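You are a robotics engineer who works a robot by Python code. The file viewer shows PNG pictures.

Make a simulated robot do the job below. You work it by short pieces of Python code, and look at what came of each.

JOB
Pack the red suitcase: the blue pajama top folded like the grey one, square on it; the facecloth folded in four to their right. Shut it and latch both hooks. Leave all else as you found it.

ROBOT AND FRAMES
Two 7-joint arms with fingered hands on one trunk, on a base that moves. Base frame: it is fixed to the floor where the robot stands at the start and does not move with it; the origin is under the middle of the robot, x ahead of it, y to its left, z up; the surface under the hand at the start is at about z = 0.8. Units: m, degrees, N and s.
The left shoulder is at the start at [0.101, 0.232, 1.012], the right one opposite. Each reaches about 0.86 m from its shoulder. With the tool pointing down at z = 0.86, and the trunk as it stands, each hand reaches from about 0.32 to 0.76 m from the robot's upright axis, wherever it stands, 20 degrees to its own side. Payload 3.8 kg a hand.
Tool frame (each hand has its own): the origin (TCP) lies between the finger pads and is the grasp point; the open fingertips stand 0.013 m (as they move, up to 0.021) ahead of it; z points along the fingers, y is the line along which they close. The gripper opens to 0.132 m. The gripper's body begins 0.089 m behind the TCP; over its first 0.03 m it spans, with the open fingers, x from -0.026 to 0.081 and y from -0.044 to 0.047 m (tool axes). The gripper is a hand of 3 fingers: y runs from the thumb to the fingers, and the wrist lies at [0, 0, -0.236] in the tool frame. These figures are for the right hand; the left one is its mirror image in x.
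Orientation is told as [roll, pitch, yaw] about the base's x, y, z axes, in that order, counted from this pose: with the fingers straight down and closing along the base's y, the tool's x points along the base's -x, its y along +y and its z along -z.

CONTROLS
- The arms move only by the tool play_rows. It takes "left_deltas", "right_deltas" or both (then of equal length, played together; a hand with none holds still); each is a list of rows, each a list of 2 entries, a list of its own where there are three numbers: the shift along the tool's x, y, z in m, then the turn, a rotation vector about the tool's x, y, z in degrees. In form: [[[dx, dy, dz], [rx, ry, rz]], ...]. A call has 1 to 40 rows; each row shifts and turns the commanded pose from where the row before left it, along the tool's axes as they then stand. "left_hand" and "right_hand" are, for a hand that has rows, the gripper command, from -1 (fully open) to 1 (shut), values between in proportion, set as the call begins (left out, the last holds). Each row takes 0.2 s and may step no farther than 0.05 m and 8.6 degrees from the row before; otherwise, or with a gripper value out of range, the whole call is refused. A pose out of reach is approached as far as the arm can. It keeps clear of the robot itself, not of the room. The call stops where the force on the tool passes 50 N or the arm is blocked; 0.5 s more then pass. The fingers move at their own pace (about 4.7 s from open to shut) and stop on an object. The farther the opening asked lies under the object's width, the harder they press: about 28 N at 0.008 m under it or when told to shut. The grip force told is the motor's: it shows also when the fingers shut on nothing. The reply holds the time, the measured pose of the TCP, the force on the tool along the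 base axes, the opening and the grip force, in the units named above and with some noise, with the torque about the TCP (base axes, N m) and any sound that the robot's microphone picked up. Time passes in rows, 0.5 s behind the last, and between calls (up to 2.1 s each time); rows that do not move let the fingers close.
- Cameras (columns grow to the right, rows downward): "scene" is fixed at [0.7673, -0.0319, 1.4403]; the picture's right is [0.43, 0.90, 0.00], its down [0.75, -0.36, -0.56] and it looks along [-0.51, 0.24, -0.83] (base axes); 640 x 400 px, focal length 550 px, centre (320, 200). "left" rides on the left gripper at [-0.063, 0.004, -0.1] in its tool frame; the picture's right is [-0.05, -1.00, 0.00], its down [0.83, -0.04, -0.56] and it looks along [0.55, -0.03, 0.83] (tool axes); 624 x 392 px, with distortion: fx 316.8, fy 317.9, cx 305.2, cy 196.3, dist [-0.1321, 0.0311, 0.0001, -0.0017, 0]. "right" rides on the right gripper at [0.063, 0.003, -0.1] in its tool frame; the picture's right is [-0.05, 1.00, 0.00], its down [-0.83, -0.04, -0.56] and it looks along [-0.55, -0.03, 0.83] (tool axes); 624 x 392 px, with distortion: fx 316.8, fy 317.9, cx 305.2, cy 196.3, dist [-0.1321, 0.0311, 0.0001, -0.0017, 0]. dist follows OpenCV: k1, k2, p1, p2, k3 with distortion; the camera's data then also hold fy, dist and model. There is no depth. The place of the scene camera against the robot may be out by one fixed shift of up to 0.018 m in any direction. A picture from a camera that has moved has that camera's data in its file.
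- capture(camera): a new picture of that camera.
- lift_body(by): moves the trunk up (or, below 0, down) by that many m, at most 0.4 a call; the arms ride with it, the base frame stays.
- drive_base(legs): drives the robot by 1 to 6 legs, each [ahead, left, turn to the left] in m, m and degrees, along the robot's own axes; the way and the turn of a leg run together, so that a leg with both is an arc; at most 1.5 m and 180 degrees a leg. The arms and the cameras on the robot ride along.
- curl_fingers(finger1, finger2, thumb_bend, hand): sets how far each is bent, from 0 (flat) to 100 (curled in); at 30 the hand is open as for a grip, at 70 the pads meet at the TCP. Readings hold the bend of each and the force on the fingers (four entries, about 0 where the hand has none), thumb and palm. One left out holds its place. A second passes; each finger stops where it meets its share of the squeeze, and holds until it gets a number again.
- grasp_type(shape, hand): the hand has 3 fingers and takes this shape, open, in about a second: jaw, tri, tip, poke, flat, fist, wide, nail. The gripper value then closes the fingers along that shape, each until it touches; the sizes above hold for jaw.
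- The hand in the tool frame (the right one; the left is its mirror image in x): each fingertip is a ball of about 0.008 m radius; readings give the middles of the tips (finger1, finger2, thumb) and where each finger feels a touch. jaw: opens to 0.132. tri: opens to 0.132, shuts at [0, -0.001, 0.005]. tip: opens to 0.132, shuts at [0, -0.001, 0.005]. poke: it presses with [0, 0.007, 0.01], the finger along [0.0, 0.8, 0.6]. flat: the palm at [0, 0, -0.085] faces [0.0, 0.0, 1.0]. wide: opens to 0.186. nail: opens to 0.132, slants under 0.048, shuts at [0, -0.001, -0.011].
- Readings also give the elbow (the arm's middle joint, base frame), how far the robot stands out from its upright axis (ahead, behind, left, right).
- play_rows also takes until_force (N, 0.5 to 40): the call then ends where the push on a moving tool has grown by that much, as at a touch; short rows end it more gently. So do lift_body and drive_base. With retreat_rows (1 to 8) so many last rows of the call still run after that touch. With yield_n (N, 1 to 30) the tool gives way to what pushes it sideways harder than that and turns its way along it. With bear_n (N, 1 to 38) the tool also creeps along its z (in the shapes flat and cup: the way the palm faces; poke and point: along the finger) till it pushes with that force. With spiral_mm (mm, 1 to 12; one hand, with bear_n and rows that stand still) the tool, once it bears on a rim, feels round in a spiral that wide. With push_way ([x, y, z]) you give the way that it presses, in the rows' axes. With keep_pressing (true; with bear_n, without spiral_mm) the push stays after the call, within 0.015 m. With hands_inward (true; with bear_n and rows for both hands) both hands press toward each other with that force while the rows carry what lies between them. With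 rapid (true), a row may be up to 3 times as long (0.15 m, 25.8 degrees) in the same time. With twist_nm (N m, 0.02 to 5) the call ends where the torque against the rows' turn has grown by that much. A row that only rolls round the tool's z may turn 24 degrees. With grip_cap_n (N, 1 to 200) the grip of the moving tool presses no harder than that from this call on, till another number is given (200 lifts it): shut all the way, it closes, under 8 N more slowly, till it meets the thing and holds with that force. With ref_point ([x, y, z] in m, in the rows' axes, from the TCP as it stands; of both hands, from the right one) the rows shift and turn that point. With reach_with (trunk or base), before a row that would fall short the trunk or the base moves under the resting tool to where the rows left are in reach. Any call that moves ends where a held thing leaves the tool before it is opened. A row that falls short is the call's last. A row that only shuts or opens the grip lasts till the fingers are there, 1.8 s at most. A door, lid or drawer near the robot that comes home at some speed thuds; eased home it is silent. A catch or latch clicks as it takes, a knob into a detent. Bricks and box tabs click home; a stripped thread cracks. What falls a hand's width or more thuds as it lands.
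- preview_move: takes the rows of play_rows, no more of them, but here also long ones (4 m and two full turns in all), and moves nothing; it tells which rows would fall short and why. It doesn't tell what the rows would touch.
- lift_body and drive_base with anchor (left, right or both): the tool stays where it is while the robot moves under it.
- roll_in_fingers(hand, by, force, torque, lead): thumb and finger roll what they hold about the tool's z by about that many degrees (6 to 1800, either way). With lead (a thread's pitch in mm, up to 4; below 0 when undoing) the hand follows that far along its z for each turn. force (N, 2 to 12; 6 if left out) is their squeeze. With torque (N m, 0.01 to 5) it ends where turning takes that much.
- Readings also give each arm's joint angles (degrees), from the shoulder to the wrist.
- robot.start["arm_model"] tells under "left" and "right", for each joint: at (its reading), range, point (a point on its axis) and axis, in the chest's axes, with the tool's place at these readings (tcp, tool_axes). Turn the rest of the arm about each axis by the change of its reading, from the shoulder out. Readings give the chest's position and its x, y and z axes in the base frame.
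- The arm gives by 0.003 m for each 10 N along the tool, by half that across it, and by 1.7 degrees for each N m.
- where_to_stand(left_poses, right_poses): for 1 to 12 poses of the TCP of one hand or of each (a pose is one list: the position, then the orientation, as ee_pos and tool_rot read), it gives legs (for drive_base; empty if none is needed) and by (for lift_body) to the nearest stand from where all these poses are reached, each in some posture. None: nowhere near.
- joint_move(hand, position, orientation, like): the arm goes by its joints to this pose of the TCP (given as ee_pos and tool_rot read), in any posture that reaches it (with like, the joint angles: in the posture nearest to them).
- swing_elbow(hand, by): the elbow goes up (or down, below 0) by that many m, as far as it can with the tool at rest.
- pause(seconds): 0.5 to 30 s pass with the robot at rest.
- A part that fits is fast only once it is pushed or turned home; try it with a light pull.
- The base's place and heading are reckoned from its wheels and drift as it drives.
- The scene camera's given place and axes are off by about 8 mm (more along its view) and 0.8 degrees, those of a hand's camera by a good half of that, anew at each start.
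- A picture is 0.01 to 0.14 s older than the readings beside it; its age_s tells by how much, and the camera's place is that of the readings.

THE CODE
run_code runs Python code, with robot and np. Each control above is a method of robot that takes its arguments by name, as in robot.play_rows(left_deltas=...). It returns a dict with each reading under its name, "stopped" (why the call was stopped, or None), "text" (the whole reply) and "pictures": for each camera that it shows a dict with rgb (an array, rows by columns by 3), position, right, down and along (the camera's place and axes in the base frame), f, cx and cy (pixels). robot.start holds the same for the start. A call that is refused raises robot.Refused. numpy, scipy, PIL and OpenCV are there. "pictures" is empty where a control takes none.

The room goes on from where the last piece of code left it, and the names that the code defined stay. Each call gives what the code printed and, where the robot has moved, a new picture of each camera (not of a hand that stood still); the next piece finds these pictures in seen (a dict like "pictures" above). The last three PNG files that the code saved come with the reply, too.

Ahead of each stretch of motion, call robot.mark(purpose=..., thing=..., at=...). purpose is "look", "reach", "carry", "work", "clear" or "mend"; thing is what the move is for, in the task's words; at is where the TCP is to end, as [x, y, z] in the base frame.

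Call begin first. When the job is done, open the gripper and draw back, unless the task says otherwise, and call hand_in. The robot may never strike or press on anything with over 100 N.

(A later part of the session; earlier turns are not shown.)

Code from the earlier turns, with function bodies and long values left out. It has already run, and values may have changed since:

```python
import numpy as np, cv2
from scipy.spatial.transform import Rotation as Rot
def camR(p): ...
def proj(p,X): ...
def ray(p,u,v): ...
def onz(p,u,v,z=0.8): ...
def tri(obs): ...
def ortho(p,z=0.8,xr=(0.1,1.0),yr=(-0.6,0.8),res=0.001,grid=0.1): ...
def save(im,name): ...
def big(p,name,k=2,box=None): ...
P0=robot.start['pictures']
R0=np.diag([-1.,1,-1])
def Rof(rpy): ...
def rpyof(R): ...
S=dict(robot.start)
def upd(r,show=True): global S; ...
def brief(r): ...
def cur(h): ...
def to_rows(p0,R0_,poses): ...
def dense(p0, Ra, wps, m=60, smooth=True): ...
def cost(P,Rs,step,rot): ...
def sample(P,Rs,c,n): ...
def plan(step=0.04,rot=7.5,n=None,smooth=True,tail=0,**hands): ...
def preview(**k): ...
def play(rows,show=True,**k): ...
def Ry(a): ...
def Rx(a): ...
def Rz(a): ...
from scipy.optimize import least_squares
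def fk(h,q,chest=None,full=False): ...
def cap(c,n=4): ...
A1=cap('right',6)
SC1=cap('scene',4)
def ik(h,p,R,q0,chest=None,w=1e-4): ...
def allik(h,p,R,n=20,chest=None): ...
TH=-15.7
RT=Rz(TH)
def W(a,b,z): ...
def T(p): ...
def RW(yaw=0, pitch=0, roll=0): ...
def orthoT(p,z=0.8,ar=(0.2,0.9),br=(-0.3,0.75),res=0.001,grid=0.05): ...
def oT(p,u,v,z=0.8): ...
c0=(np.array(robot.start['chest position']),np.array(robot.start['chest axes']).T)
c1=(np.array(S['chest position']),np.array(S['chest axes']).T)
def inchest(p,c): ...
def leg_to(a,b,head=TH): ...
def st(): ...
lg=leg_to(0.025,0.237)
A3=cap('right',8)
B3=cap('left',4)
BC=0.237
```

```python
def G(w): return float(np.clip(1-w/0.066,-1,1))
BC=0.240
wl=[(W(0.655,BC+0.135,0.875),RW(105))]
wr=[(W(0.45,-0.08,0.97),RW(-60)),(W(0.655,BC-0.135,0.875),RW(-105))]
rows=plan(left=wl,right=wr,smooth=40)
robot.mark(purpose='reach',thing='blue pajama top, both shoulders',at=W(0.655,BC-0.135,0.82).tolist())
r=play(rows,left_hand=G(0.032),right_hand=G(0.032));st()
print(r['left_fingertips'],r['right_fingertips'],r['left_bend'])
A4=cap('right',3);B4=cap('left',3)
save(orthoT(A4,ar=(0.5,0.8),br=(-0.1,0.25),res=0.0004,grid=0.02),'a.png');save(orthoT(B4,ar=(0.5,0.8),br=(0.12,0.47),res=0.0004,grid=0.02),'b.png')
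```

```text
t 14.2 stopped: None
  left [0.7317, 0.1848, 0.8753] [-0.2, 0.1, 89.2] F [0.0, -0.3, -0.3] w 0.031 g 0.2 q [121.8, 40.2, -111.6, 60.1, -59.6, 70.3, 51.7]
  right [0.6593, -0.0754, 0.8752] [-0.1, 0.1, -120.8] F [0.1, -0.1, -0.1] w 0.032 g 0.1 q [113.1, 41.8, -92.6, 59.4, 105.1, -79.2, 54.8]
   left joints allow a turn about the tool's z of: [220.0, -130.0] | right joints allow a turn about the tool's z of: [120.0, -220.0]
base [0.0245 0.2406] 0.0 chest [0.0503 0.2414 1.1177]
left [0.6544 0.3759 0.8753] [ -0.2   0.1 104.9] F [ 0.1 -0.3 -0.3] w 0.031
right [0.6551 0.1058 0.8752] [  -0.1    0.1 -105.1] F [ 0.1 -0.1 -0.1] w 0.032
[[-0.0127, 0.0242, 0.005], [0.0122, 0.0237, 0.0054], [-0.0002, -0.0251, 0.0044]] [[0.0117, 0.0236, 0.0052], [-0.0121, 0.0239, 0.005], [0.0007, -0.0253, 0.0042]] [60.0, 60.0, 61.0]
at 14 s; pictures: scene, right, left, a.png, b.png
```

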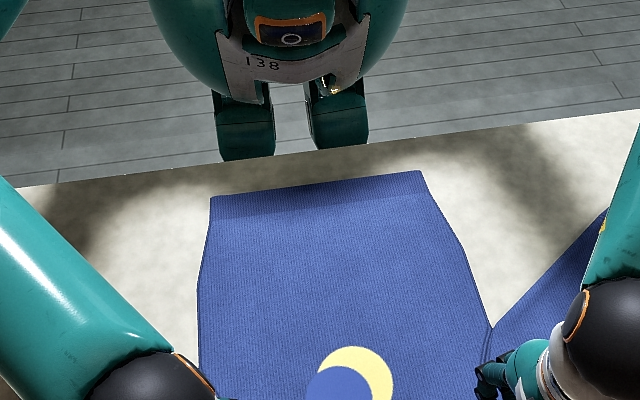

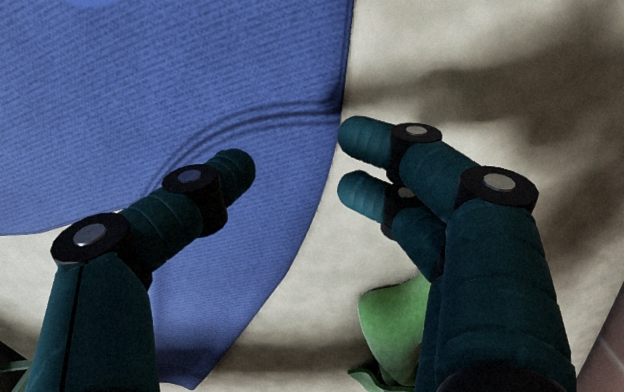

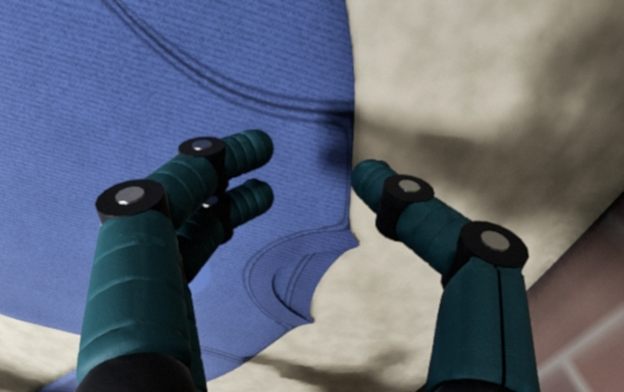

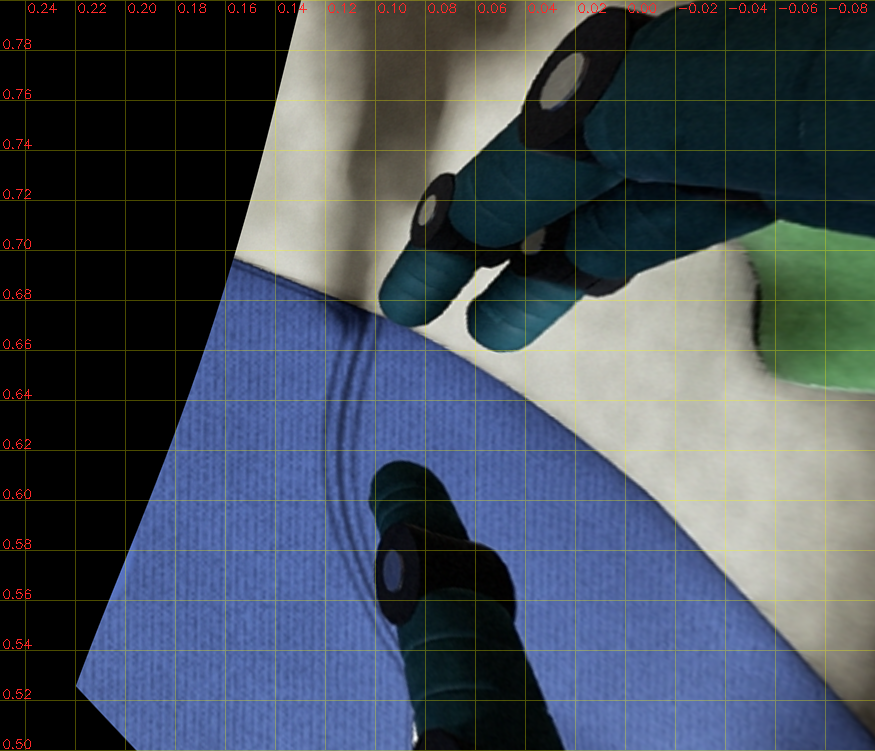

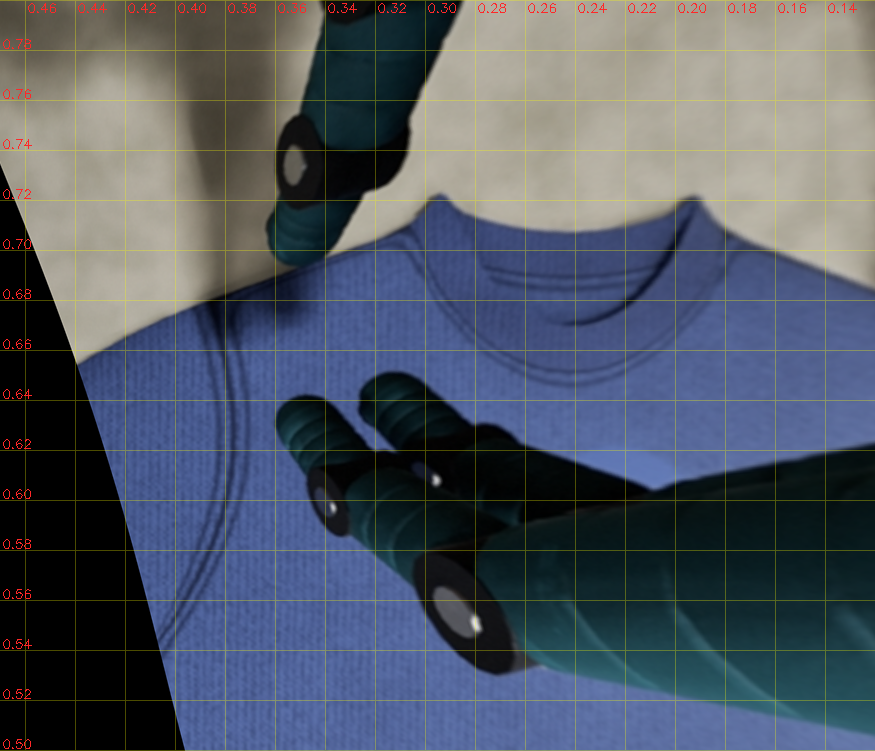

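```python
Z=[[0,0,0],[0,0,0]]
rows=plan(left=[(W(0.654,0.379,0.826),RW(105))],right=[(W(0.650,0.111,0.826),RW(-105))],step=0.02)
r=play(rows,show=False)
r=upd(robot.play_rows(left_deltas=[Z]*6,right_deltas=[Z]*6,bear_n=4));st()
print(r['left_finger forces'],r['right_finger forces'],r['left_fingertips'],r['right_fingertips'])
```

```text
t 16.8 stopped: None
  left [0.7323, 0.1877, 0.8164] [0.2, 0.0, 89.2] F [-0.2, -0.2, 0.5] w 0.0311 g 0.1 q [115.8, 37.6, -112.1, 57.5, -61.1, 65.9, 50.9]
  right [0.6558, -0.0694, 0.8162] [-0.1, 0.1, -120.6] F [0.1, -0.1, 0.4] w 0.032 g 0.0 q [108.4, 39.4, -94.7, 59.1, 103.3, -73.4, 55.7]
   left joints allow a turn about the tool's z of: [220.0, -130.0] | right joints allow a turn about the tool's z of: [120.0, -220.0]
base [0.0246 0.2407] 0.0 chest [0.0502 0.2416 1.1185]
left [0.6542 0.3789 0.8164] [  0.2   0.  104.9] F [-0.1 -0.2  0.5] w 0.0311
right [0.6501 0.1106 0.8162] [  -0.1    0.1 -104.9] F [ 0.1 -0.1  0.4] w 0.032
[0.1, 0.0, 0.0, 0.1, 0.0, 0.0] [0.0, 0.0, 0.0, 0.0, 0.1, 0.0] [[-0.0127, 0.0242, 0.005], [0.0122, 0.0237, 0.0054], [-0.0002, -0.0251, 0.0044]] [[0.0117, 0.0236, 0.0052], [-0.0121, 0.0239, 0.005], [0.0007, -0.0253, 0.0042]]
at 17 s; pictures: scene, right, left
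```

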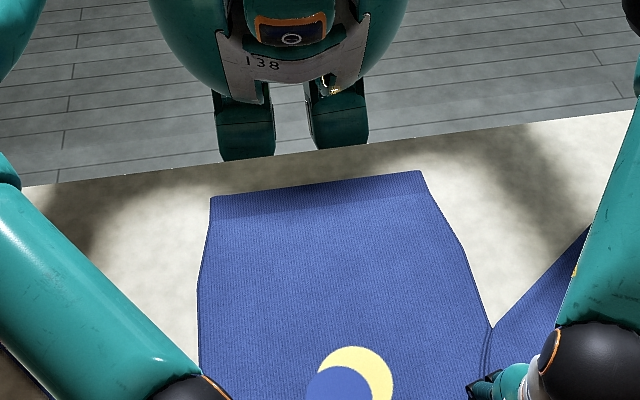

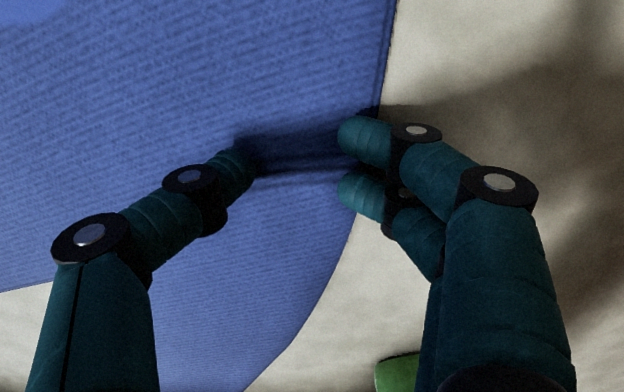

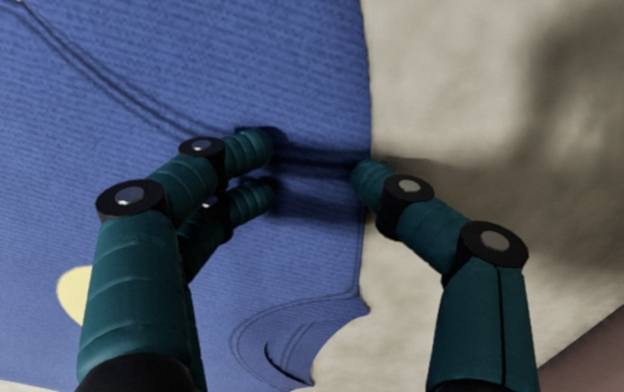

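```python
r=upd(robot.play_rows(left_deltas=[Z]*5,right_deltas=[Z]*5,bear_n=4));st()
print(r['left_finger forces'],r['right_finger forces'])
if min(S['left_contact_force'][2],S['right_contact_force'][2])>2.5:
    r=upd(robot.play_rows(left_deltas=[Z]*3,right_deltas=[Z]*3,bear_n=4,left_hand=1,right_hand=1));st()
    print(r['left_finger forces'],r['right_finger forces'],r['left_fingertips'],r['right_fingertips'])
```

```text
t 18.3 stopped: None
  left [0.732, 0.1881, 0.8152] [0.2, 0.1, 89.2] F [0.4, 0.6, 5.8] w 0.032 g 0.1 q [115.6, 37.5, -112.0, 57.2, -61.1, 65.9, 50.7]
  right [0.656, -0.0694, 0.815] [0.0, 0.2, -120.6] F [0.3, -0.8, 4.7] w 0.0311 g 0.0 q [108.2, 39.3, -94.5, 58.9, 103.2, -73.4, 55.6]
   left joints allow a turn about the tool's z of: [220.0, -130.0] | right joints allow a turn about the tool's z of: [120.0, -220.0]
base [0.0246 0.2407] 0.0 chest [0.0495 0.2416 1.1184]
left [0.6538 0.3792 0.8152] [  0.2   0.1 104.9] F [0.2 0.7 5.8] w 0.032
right [0.6503 0.1107 0.815 ] [   0.     0.2 -104.9] F [ 0.5 -0.7  4.7] w 0.0311
[0.1, 0.1, 0.0, 0.0, 0.0, 0.0] [0.1, 0.0, 0.0, 0.0, 0.0, 0.0]
t 20.8 stopped: None
  left [0.7321, 0.1869, 0.8162] [0.1, 0.1, 89.2] F [-0.8, -0.7, 3.4] w 0.0 g 27.9 q [115.8, 37.5, -112.0, 57.4, -61.2, 65.9, 50.9]
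  right [0.6559, -0.0685, 0.8159] [0.1, -0.1, -120.6] F [0.4, 0.7, 3.1] w 0.0 g 27.8 q [108.4, 39.2, -94.6, 59.1, 103.0, -73.5, 56.0]
   left joints allow a turn about the tool's z of: [220.0, -130.0] | right joints allow a turn about the tool's z of: [120.0, -220.0]
base [0.0246 0.2407] 0.0 chest [0.0498 0.2416 1.1183]
left [0.6542 0.378  0.8162] [  0.1   0.1 104.9] F [-0.6 -0.9  3.4] w 0.0
right [0.65   0.1115 0.8159] [   0.1   -0.1 -104.9] F [0.2 0.8 3.1] w 0.0
[0.0, 0.0, 0.0, 0.0, 0.1, 0.0] [0.1, 0.1, 0.0, 0.0, 0.0, 0.0] [[-0.0117, 0.0061, 0.0048], [0.0127, 0.0082, 0.0064], [0.0, -0.0036, 0.0045]] [[0.0117, 0.0039, 0.0048], [-0.0122, 0.004, 0.0052], [-0.0005, -0.008, 0.004]]
at 21 s; pictures: scene, right, left
```

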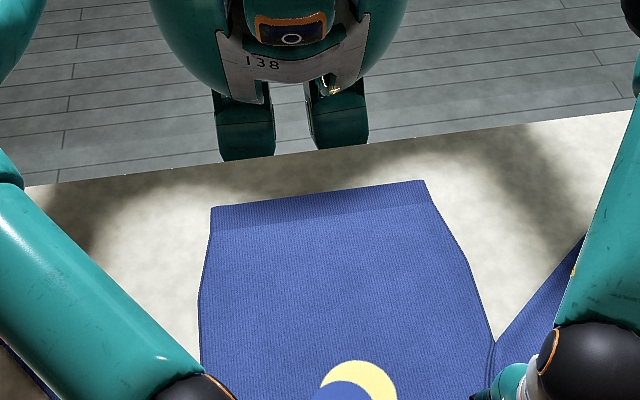

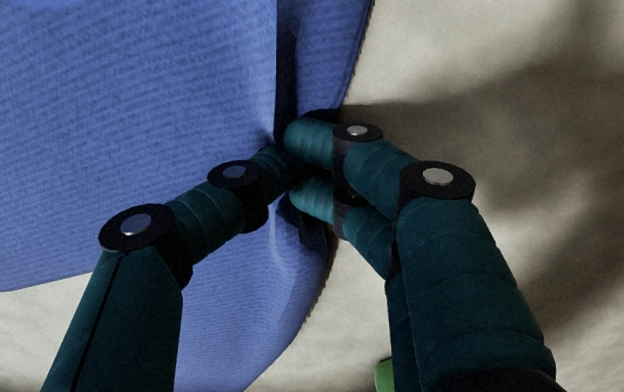

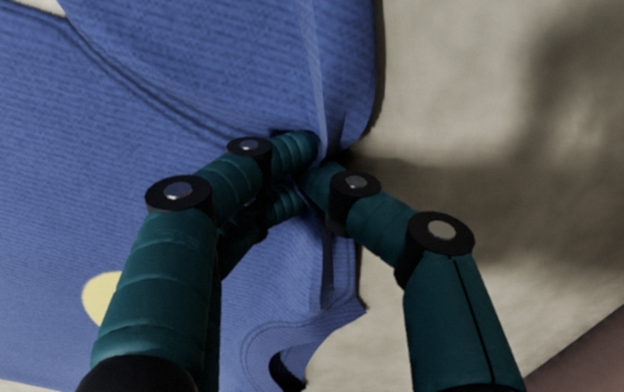

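```python
bl,br=0.379,0.111
def both(a,z,yaw,pitch,dl=0): return (W(a,bl+dl,z),RW(yaw,pitch)),(W(a,br-dl,z),RW(-yaw,pitch))
up=[both(0.654,0.88,100,0),both(0.66,1.05,88,20),both(0.69,1.215,78,45)]
dn=[both(0.68,1.16,78,42),both(0.50,0.98,84,20),both(0.345,0.84,90,5),both(0.325,0.822,90,0)]
rows=plan(left=[w[0] for w in up+dn],right=[w[1] for w in up+dn]);print(len(rows['left_deltas']));preview(**rows)
for h,i in(('left',0),('right',1)):
    q=S[h+'_joint angles']
    for w in up+dn:
        q,e,a=ik(h,*w[i],q);print(h,q.round(0),round(e,4),round(a,1),T(fk(h,q,full=True)[2][3]))
```

```text
24
every row is in reach
left fingertips at the last pose, as now bent (base frame): [[0.413, 0.29, 0.815], [0.405, 0.267, 0.814], [0.419, 0.275, 0.816]]
right fingertips at the last pose, as now bent (base frame): [[0.35, 0.029, 0.814], [0.344, 0.006, 0.814], [0.336, 0.02, 0.815]]
left [ 121.   41. -110.   60.  -60.   71.   46.] 0.0 0.0 [0.4081 0.5288 1.197 ]
left [ 140.   54. -109.   80.  -72.   68.   48.] 0.0 0.0 [0.3556 0.5758 1.2981]
left [ 152.   58. -108.   83.  -86.   64.   45.] 0.0 0.0 [0.311  0.5875 1.3495]
left [ 150.   59. -109.   90.  -88.   62.   50.] 0.0 0.0 [0.3167 0.5965 1.3379]
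left [ 146.   66. -115.  124.  -86.   61.   77.] 0.0 0.0 [0.3115 0.6337 1.3159]
left [ 130.   60. -117.  143. -103.   56.  109.] 0.0 0.0 [0.3606 0.6193 1.2497]
left [ 127.   58. -118.  142. -101.   55.  107.] 0.0 0.0 [0.3681 0.6158 1.2358]
right [113.  41. -93.  59. 105. -80.  50.] 0.0 0.0 [ 0.4113 -0.0575  1.1627]
right [128.  54. -89.  80.  96. -79.  51.] 0.0 0.0 [ 0.3735 -0.1054  1.2538]
right [140.  59. -87.  83.  83. -76.  45.] 0.0 0.0 [ 0.3396 -0.1136  1.3084]
right [136.  60. -88.  89.  82. -74.  50.] 0.0 0.0 [ 0.3439 -0.1255  1.2925]
right [129.  68. -93. 123.  88. -74.  78.] 0.0 0.0 [ 0.3345 -0.1703  1.2586]
right [114.  62. -99. 142.  77. -70. 106.] 0.0 0.0 [ 0.3648 -0.1634  1.1876]
right [ 111.   61. -100.  141.   79.  -68.  105.] 0.0 0.0 [ 0.3686 -0.1615  1.1739]
at 21 s; pictures: scene
```

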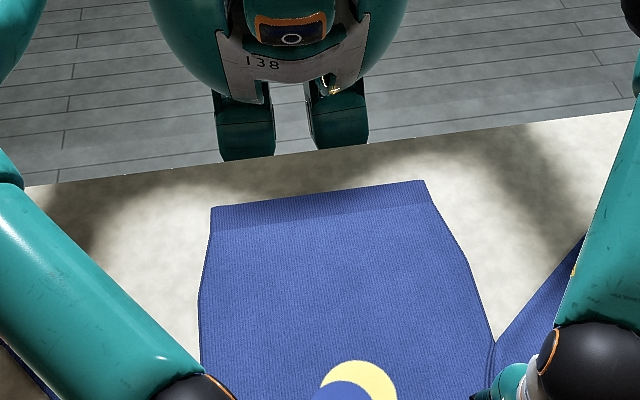

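```python
robot.mark(purpose='work',thing='turn the blue pajama top face down',at=W(0.325,br,0.822).tolist())
rows=plan(left=[w[0] for w in up],right=[w[1] for w in up],step=0.025,smooth=20)
r=play(rows);st()
```

```text
t 24.6 stopped: None
  left [0.7672, 0.178, 1.2135] [-44.0, -8.5, 65.9] F [0.0, -1.0, 0.0] w 0.0 g 27.6 q [153.5, 57.8, -108.9, 82.9, -84.9, 64.2, 44.5]
  right [0.6943, -0.0799, 1.2127] [44.3, -8.6, -97.3] F [0.6, 1.4, -0.8] w 0.0 g 27.9 q [140.2, 58.6, -86.9, 83.1, 83.0, -75.8, 45.2]
   left joints allow a turn about the tool's z of: [210.0, -130.0] | right joints allow a turn about the tool's z of: [130.0, -210.0]
base [0.0246 0.2407] 0.0 chest [0.051  0.2415 1.1169]
left [0.6904 0.379  1.2135] [-44.   -8.5  81.6] F [ 0.3 -1.   0. ] w 0.0
right [0.69   0.111  1.2127] [ 44.3  -8.6 -81.6] F [ 0.2  1.5 -0.8] w 0.0
at 25 s; pictures: scene, right, left
```

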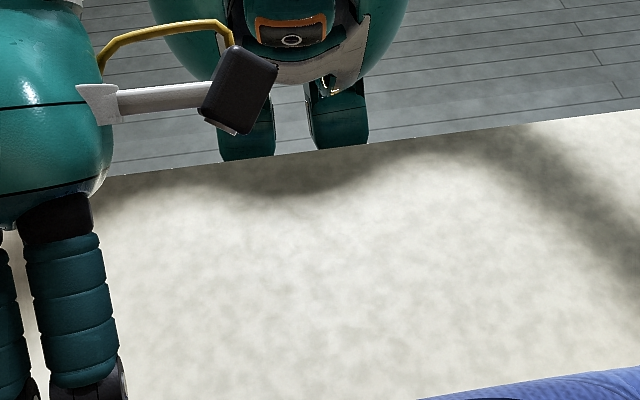

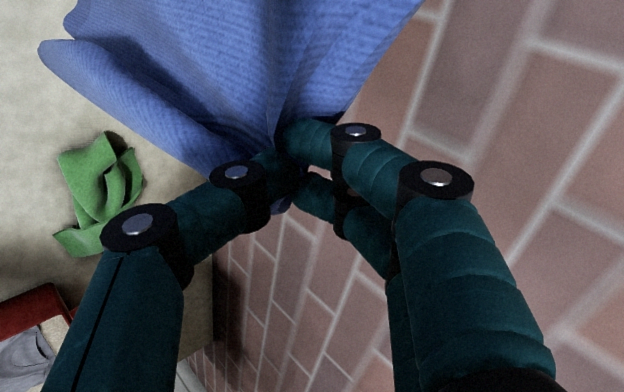

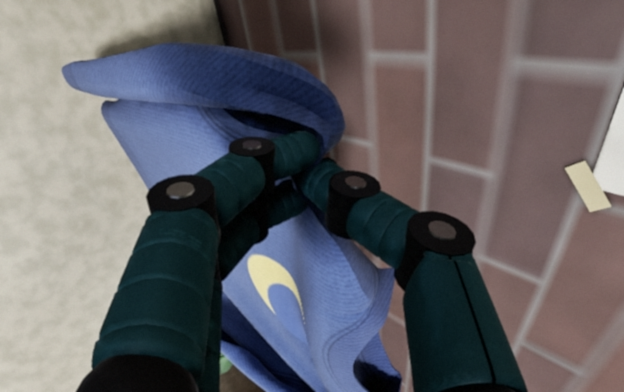

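```python
A5=cap('right',6);B5=cap('left',3)
for z in(0.81,0.84,0.87):
    print(z,'Rcuff',oT(A5,41,46,z),'Rhem',oT(A5,64,24,z),'Lcuff',oT(B5,64,70,z),'Lhem',oT(B5,102,104,z))
big(A5,'a.png',4,(0,0,320,270));big(B5,'b.png',3.5,(40,20,420,392))
save(orthoT(A5,z=0.81,ar=(0.5,0.85),br=(-0.35,0.1),res=0.0005),'c.png')
```

```text
0.81 Rcuff [0.6634 0.088  0.81  ] Rhem [0.6913 0.1113 0.81  ] Lcuff [0.678  0.4203 0.81  ] Lhem [0.7022 0.3675 0.81  ]
0.84 Rcuff [0.6601 0.0935 0.84  ] Rhem [0.6862 0.1153 0.84  ] Lcuff [0.6747 0.4215 0.84  ] Lhem [0.6974 0.372  0.84  ]
0.87 Rcuff [0.6568 0.099  0.87  ] Rhem [0.6811 0.1193 0.87  ] Lcuff [0.6714 0.4228 0.87  ] Lhem [0.6927 0.3765 0.87  ]
at 28 s; pictures: a.png, b.png, c.png
```

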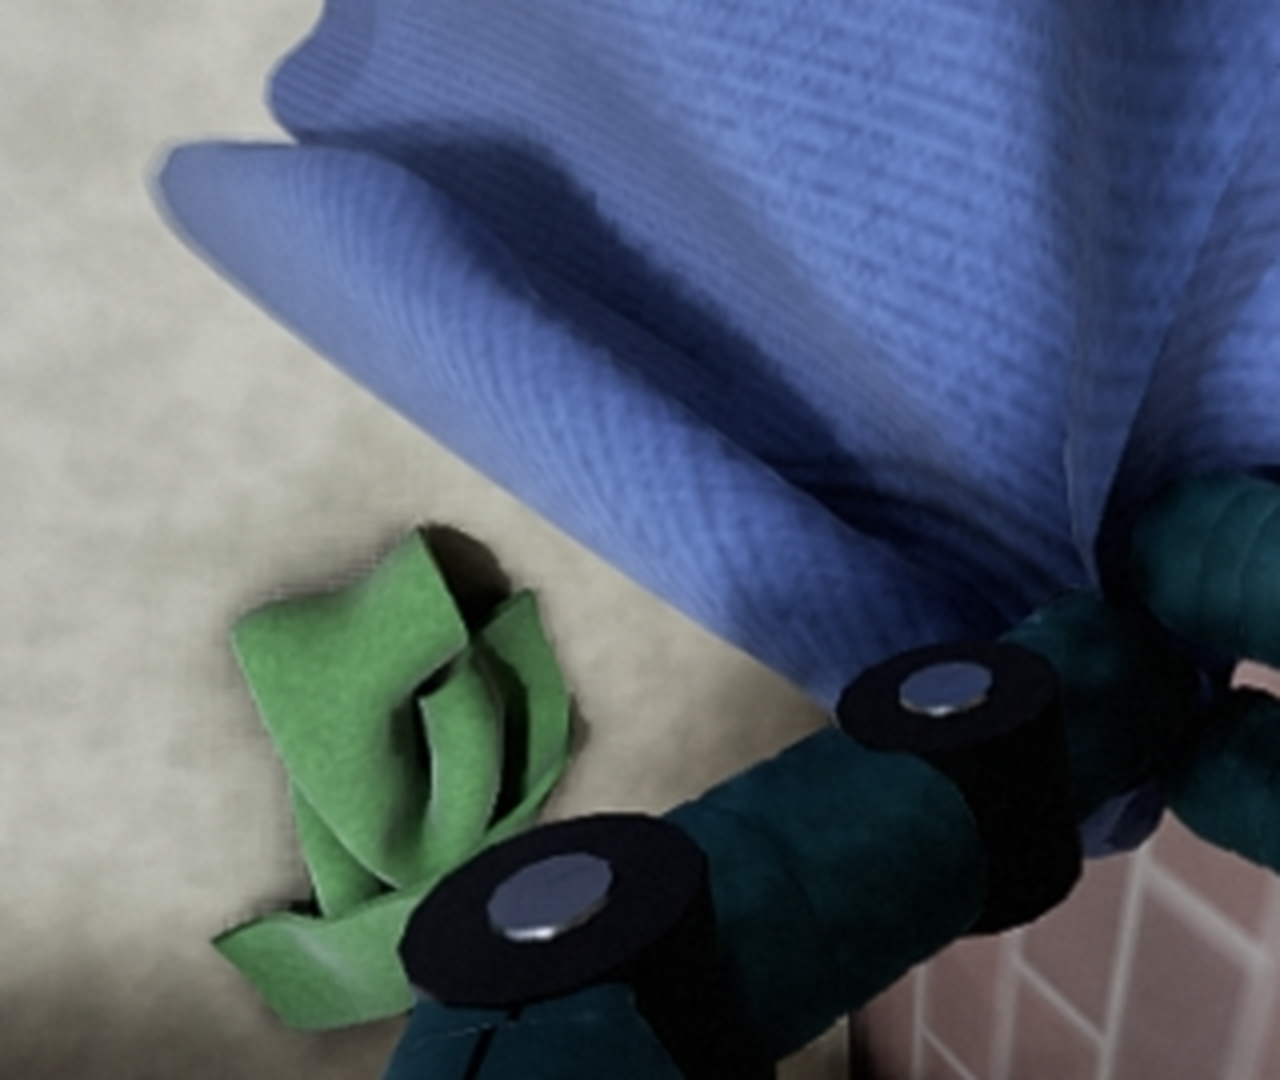

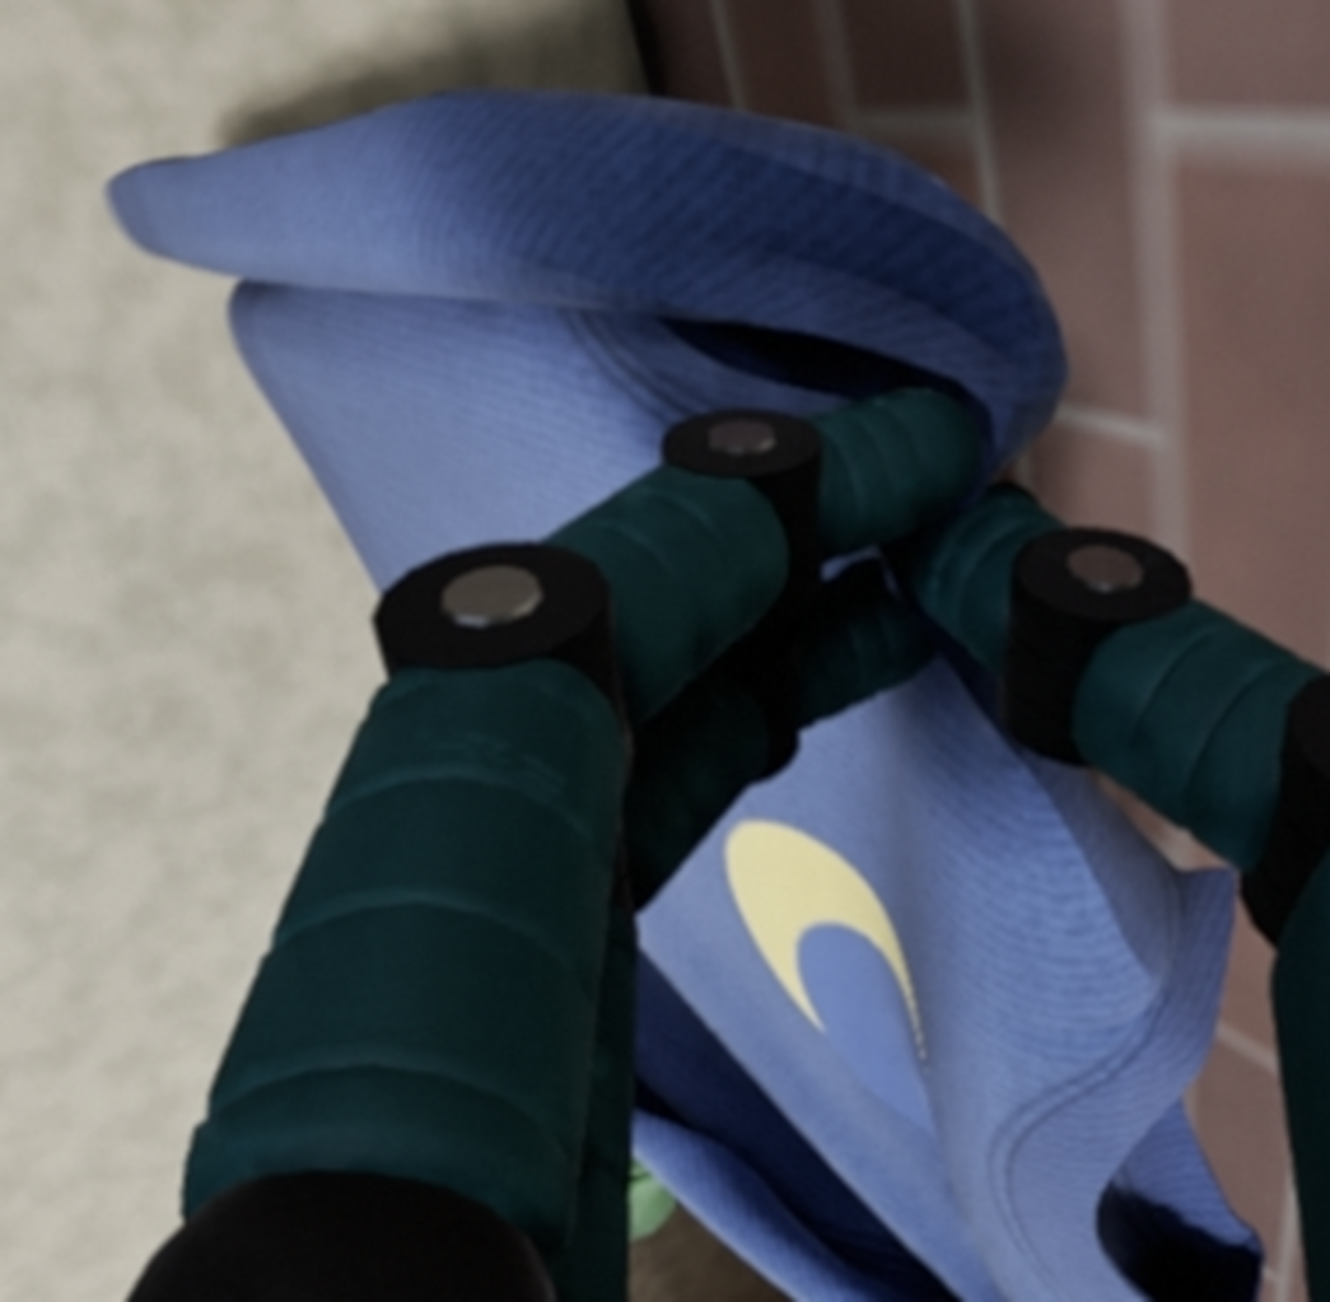

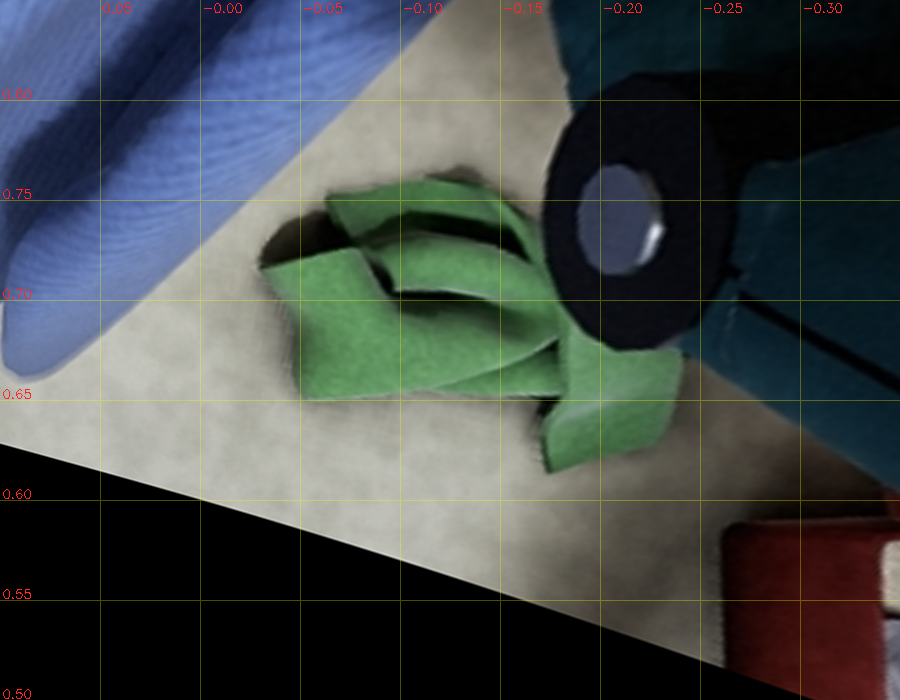

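```python
dn=[both(0.695,1.17,78,42),both(0.52,0.99,84,22),both(0.36,0.85,90,6),both(0.328,0.826,90,2)]
rows=plan(left=[w[0] for w in dn],right=[w[1] for w in dn],step=0.025,smooth=10)
r=play(rows);st()
```

```text
t 33.8 stopped: None
  left [0.4197, 0.2761, 0.8239] [-2.3, 0.2, 74.0] F [-0.3, -0.9, 0.8] w 0.0 g 28.0 q [130.7, 56.7, -122.1, 142.8, -104.3, 51.7, 110.8]
  right [0.3455, 0.0181, 0.8261] [2.2, 0.2, -105.4] F [1.3, 1.1, 0.0] w 0.0 g 27.4 q [112.6, 61.3, -100.8, 143.1, 76.3, -68.2, 107.1]
   left joints allow a turn about the tool's z of: [290.0, -60.0] | right joints allow a turn about the tool's z of: [70.0, -290.0]
base [0.0246 0.2407] 0.0 chest [0.0504 0.2419 1.1181]
left [0.3293 0.3794 0.8239] [-2.3  0.2 89.7] F [-0.  -0.9  0.8] w 0.0
right [0.3277 0.1109 0.8261] [  2.2   0.2 -89.7] F [1.  1.4 0. ] w 0.0
at 34 s; pictures: scene, right, left
```

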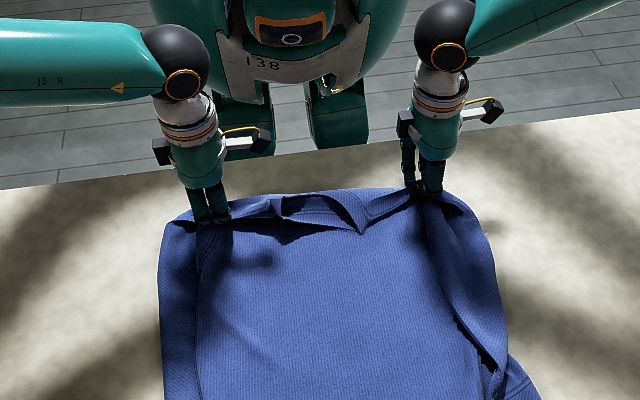

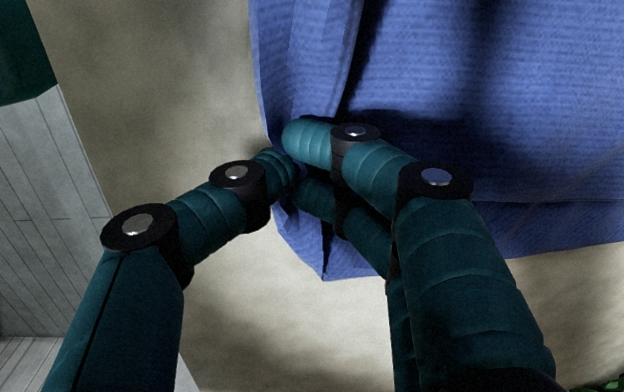

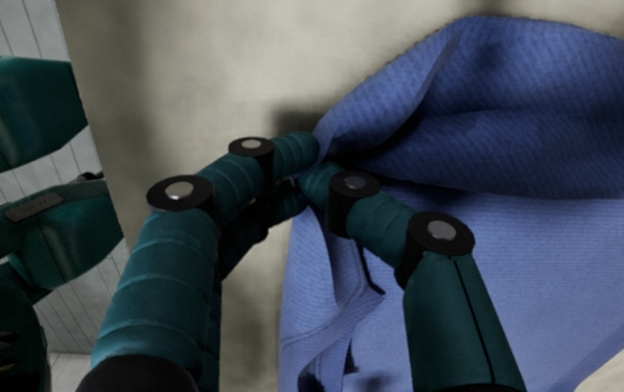

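```python
SC=cap('scene',4)
big(SC,'a.png',3.2,(130,150,570,400))
save(orthoT(SC,ar=(0.2,0.7),br=(-0.05,0.55),res=0.0005),'b.png')
```

```text
at 34 s; pictures: a.png, b.png
```

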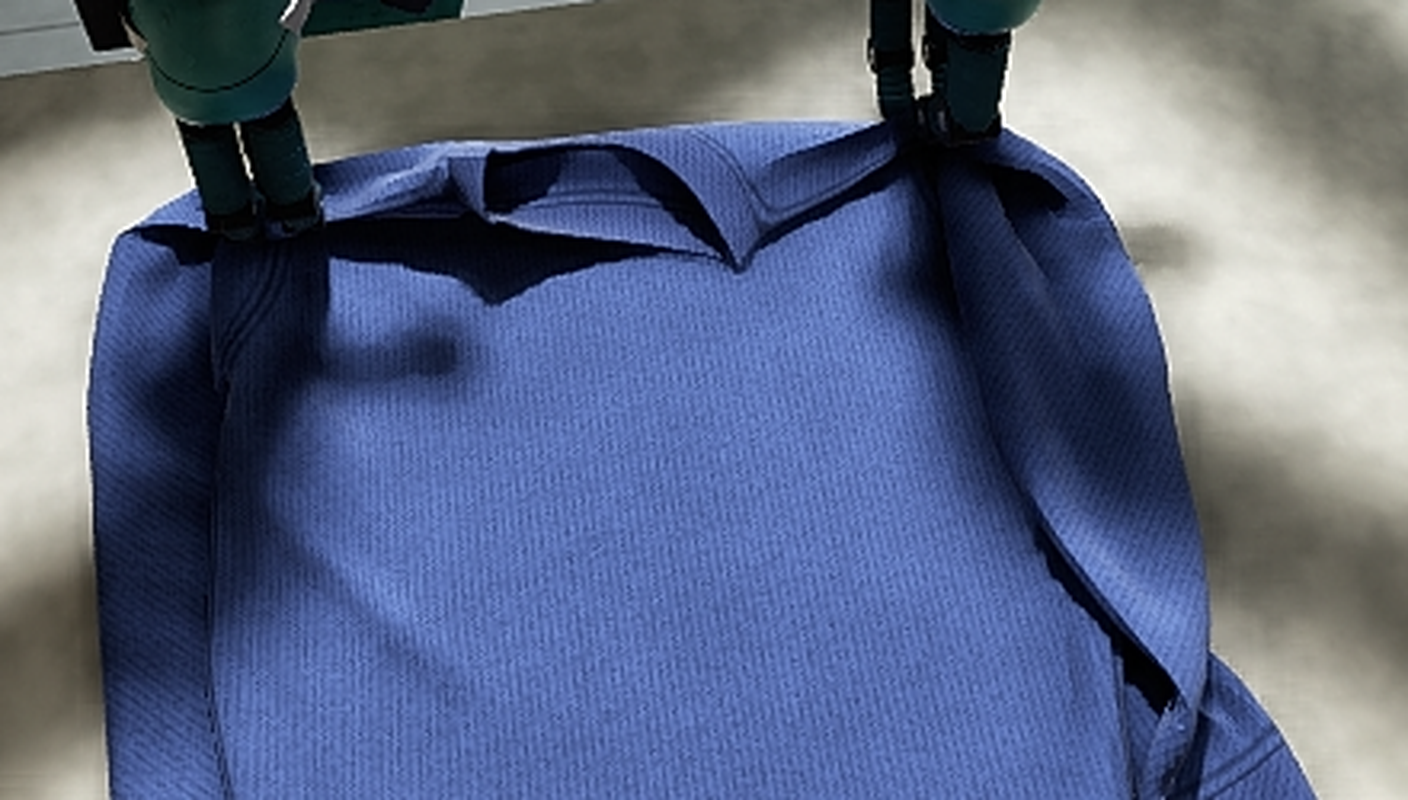

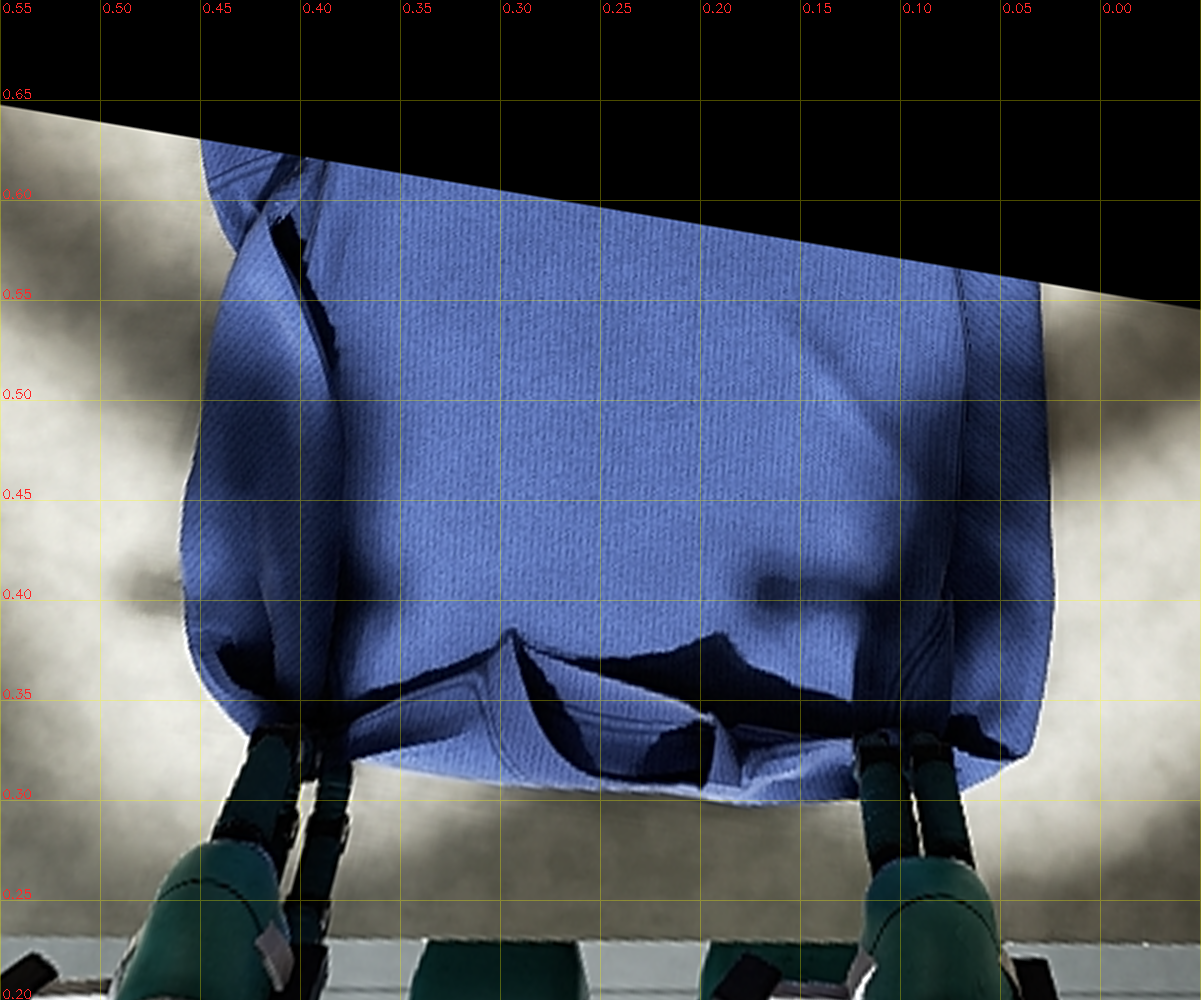

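```python
robot.mark(purpose='clear',thing='blue pajama top',at=W(0.33,br,0.85).tolist())
w=both(0.33,0.834,90,0)
r=play(plan(left=[w[0]],right=[w[1]],n=8),left_hand=G(0.06),right_hand=G(0.06));st()
SC=cap('scene',2)
big(SC,'a.png',3.2,(130,150,570,400))
```

```text
t 36.4 stopped: None
  left [0.421, 0.2759, 0.8339] [0.0, -0.3, 74.5] F [-0.3, -0.4, 0.0] w 0.0601 g 0.1 q [132.2, 57.8, -121.3, 141.3, -97.1, 51.7, 105.4]
  right [0.3483, 0.0169, 0.8342] [0.2, 0.1, -105.9] F [-0.1, 0.1, 0.2] w 0.0599 g 0.0 q [113.6, 62.3, -99.7, 141.4, 81.4, -67.9, 103.8]
   left joints allow a turn about the tool's z of: [280.0, -70.0] | right joints allow a turn about the tool's z of: [70.0, -280.0]
base [0.0246 0.2407] 0.0 chest [0.0504 0.2417 1.118 ]
left [0.3306 0.3795 0.8339] [ 0.  -0.3 90.2] F [-0.2 -0.5  0. ] w 0.0601
right [0.3307 0.1105 0.8342] [  0.2   0.1 -90.2] F [-0.1  0.1  0.2] w 0.0599
at 36 s; pictures: scene, right, left, a.png
```

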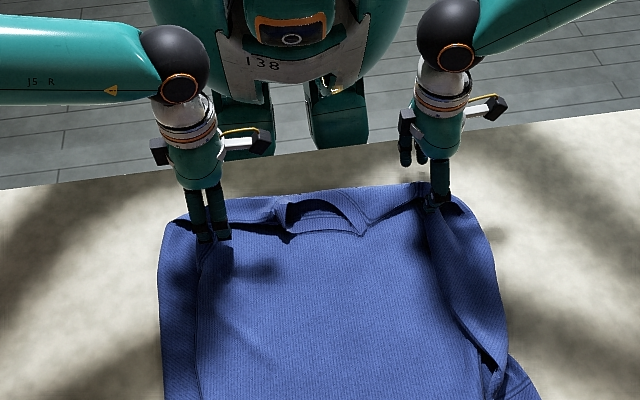

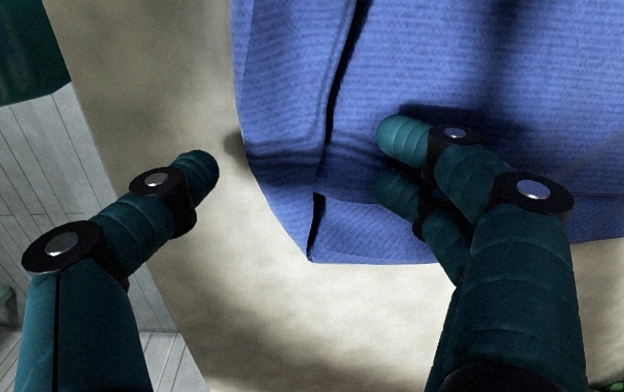

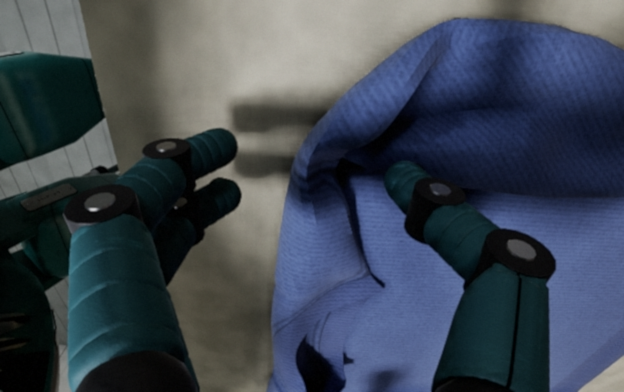

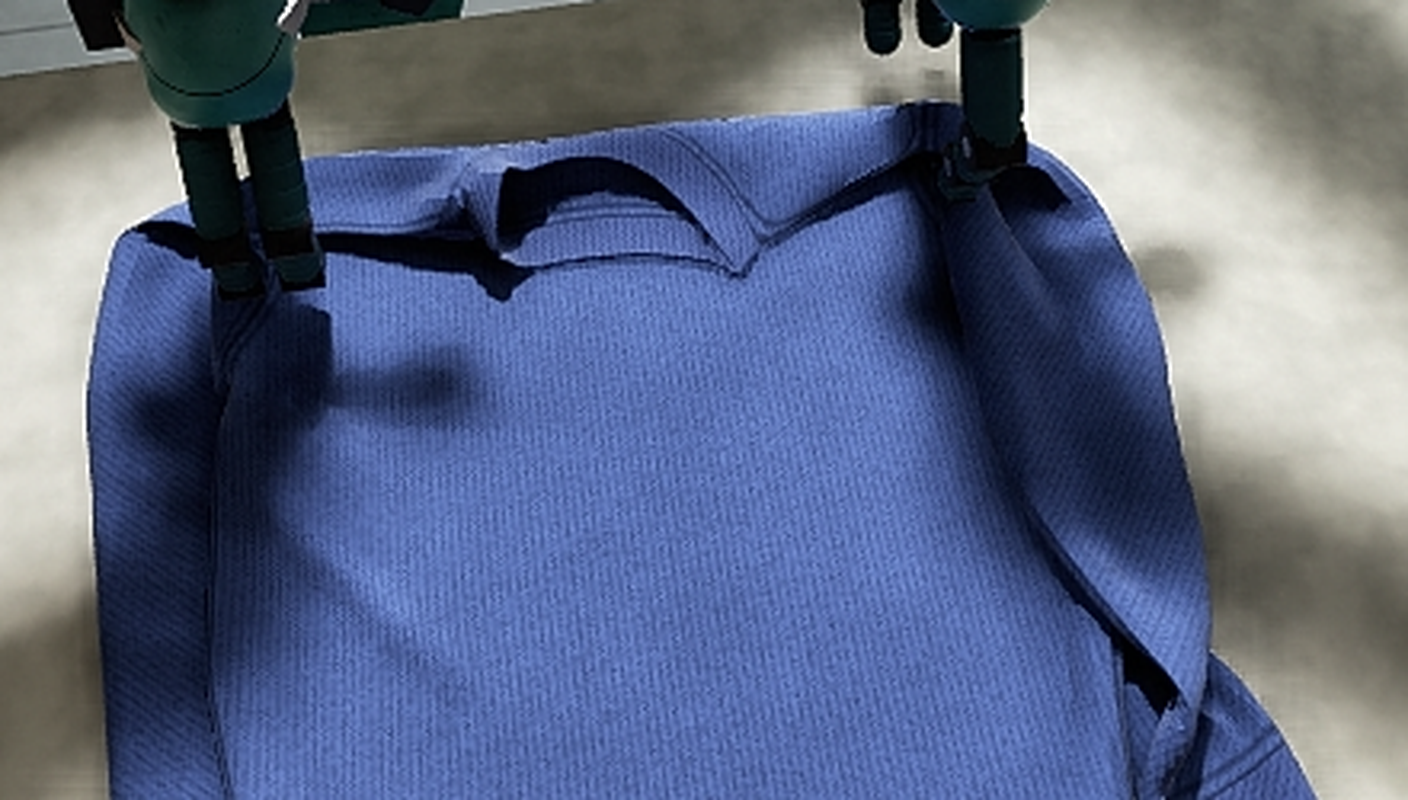

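```python
SC0=dict(P0['scene'])
def adj(p,x):
    q=dict(p);Q=Rot.from_rotvec(x[3:6]).as_matrix();q['position']=p['position']+x[:3]
    for k in('right','down','along'): q[k]=Q@p[k]
    return q
def tips(h):
    p,R=cur(h);return [p+R@np.array(t) for t in S[h+'_fingertips']]
corr=[(W(0.3019,0.3927,0.802),(420,170)),(W(0.5314,0.413,0.802),(492,328)),(W(0.3897,0.6345,0.802),(621,199)),(W(0.382,-0.150,0.802),(10,285)),(W(0.528,0.075,0.802),(199,374))]
tl=tips('left');corr+=[(tl[0],(420.5,159)),(tl[1],(405.5,161))] if T(tl[0])[1]>T(tl[1])[1] else [(tl[1],(420.5,159)),(tl[0],(405.5,161))]
def f(x):
    q=adj(SC0,x);return np.r_[np.concatenate([proj(q,X)-uv for X,uv in corr])/2.0,x[:3]/0.012,x[3:]/0.014]
sol=least_squares(f,np.zeros(6));XS=sol.x;print(XS,f(XS)[:-6]*2)
def scn(n=2): return adj(cap('scene',n),XS)
SC=scn();A=cap('right',2);B=cap('left',2)
print('neckL',T(tri([(SC,361,236),(B,383,286)])[0]),tri([(SC,361,236),(B,383,286)])[1])
save(orthoT(SC,z=0.812,ar=(0.22,0.62),br=(-0.02,0.52),res=0.0005,grid=0.02),'b.png')
```

```text
[-0.0123  0.0152 -0.0261 -0.0141  0.0068  0.0069] [ 2.5578  3.4796  0.1997 -0.3066 -4.3221  1.3708  0.0999  1.2494 -0.3093 -0.4449  2.25   -3.1775  0.0147 -2.0884]
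neckL [0.3848 0.2885 0.8012] [0.00023847305007976057, 0.0002384730500798082]
at 36 s; pictures: b.png
```

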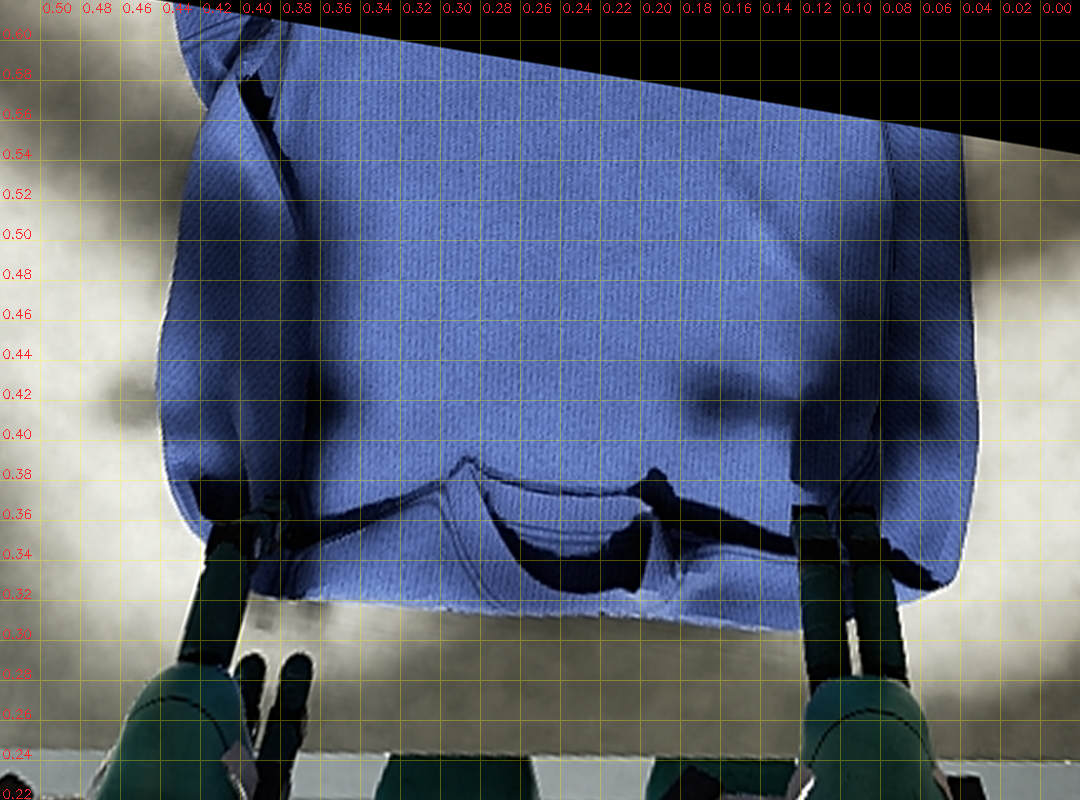

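```python
def at_tip(a,b,z,R,tip): return (W(a,b,z)-R@np.array(tip),R)
tipL=[0,-0.039,0.004];tipR=[0,0.038,0.005]
path=[(0.395,0.838,-8),(0.392,0.8128,-12),(0.352,0.8125,-14),(0.325,0.822,-18),(0.295,0.826,-22),(0.265,0.822,-26)]
wl=[at_tip(a,0.335,z,RW(90,p),tipL) for a,z,p in path]
wr=[at_tip(a-0.01,0.158,z,RW(-90,p),tipR) for a,z,p in path]
rows=plan(left=wl,right=wr,step=0.012,smooth=3);print(len(rows['left_deltas']));preview(**rows)
```

```text
17
every row is in reach
left fingertips at the last pose, as now bent (base frame): [[0.282, 0.281, 0.855], [0.275, 0.258, 0.855], [0.345, 0.251, 0.822]]
right fingertips at the last pose, as now bent (base frame): [[0.291, 0.094, 0.822], [0.285, 0.071, 0.822], [0.222, 0.101, 0.857]]
at 36 s; pictures: scene
```

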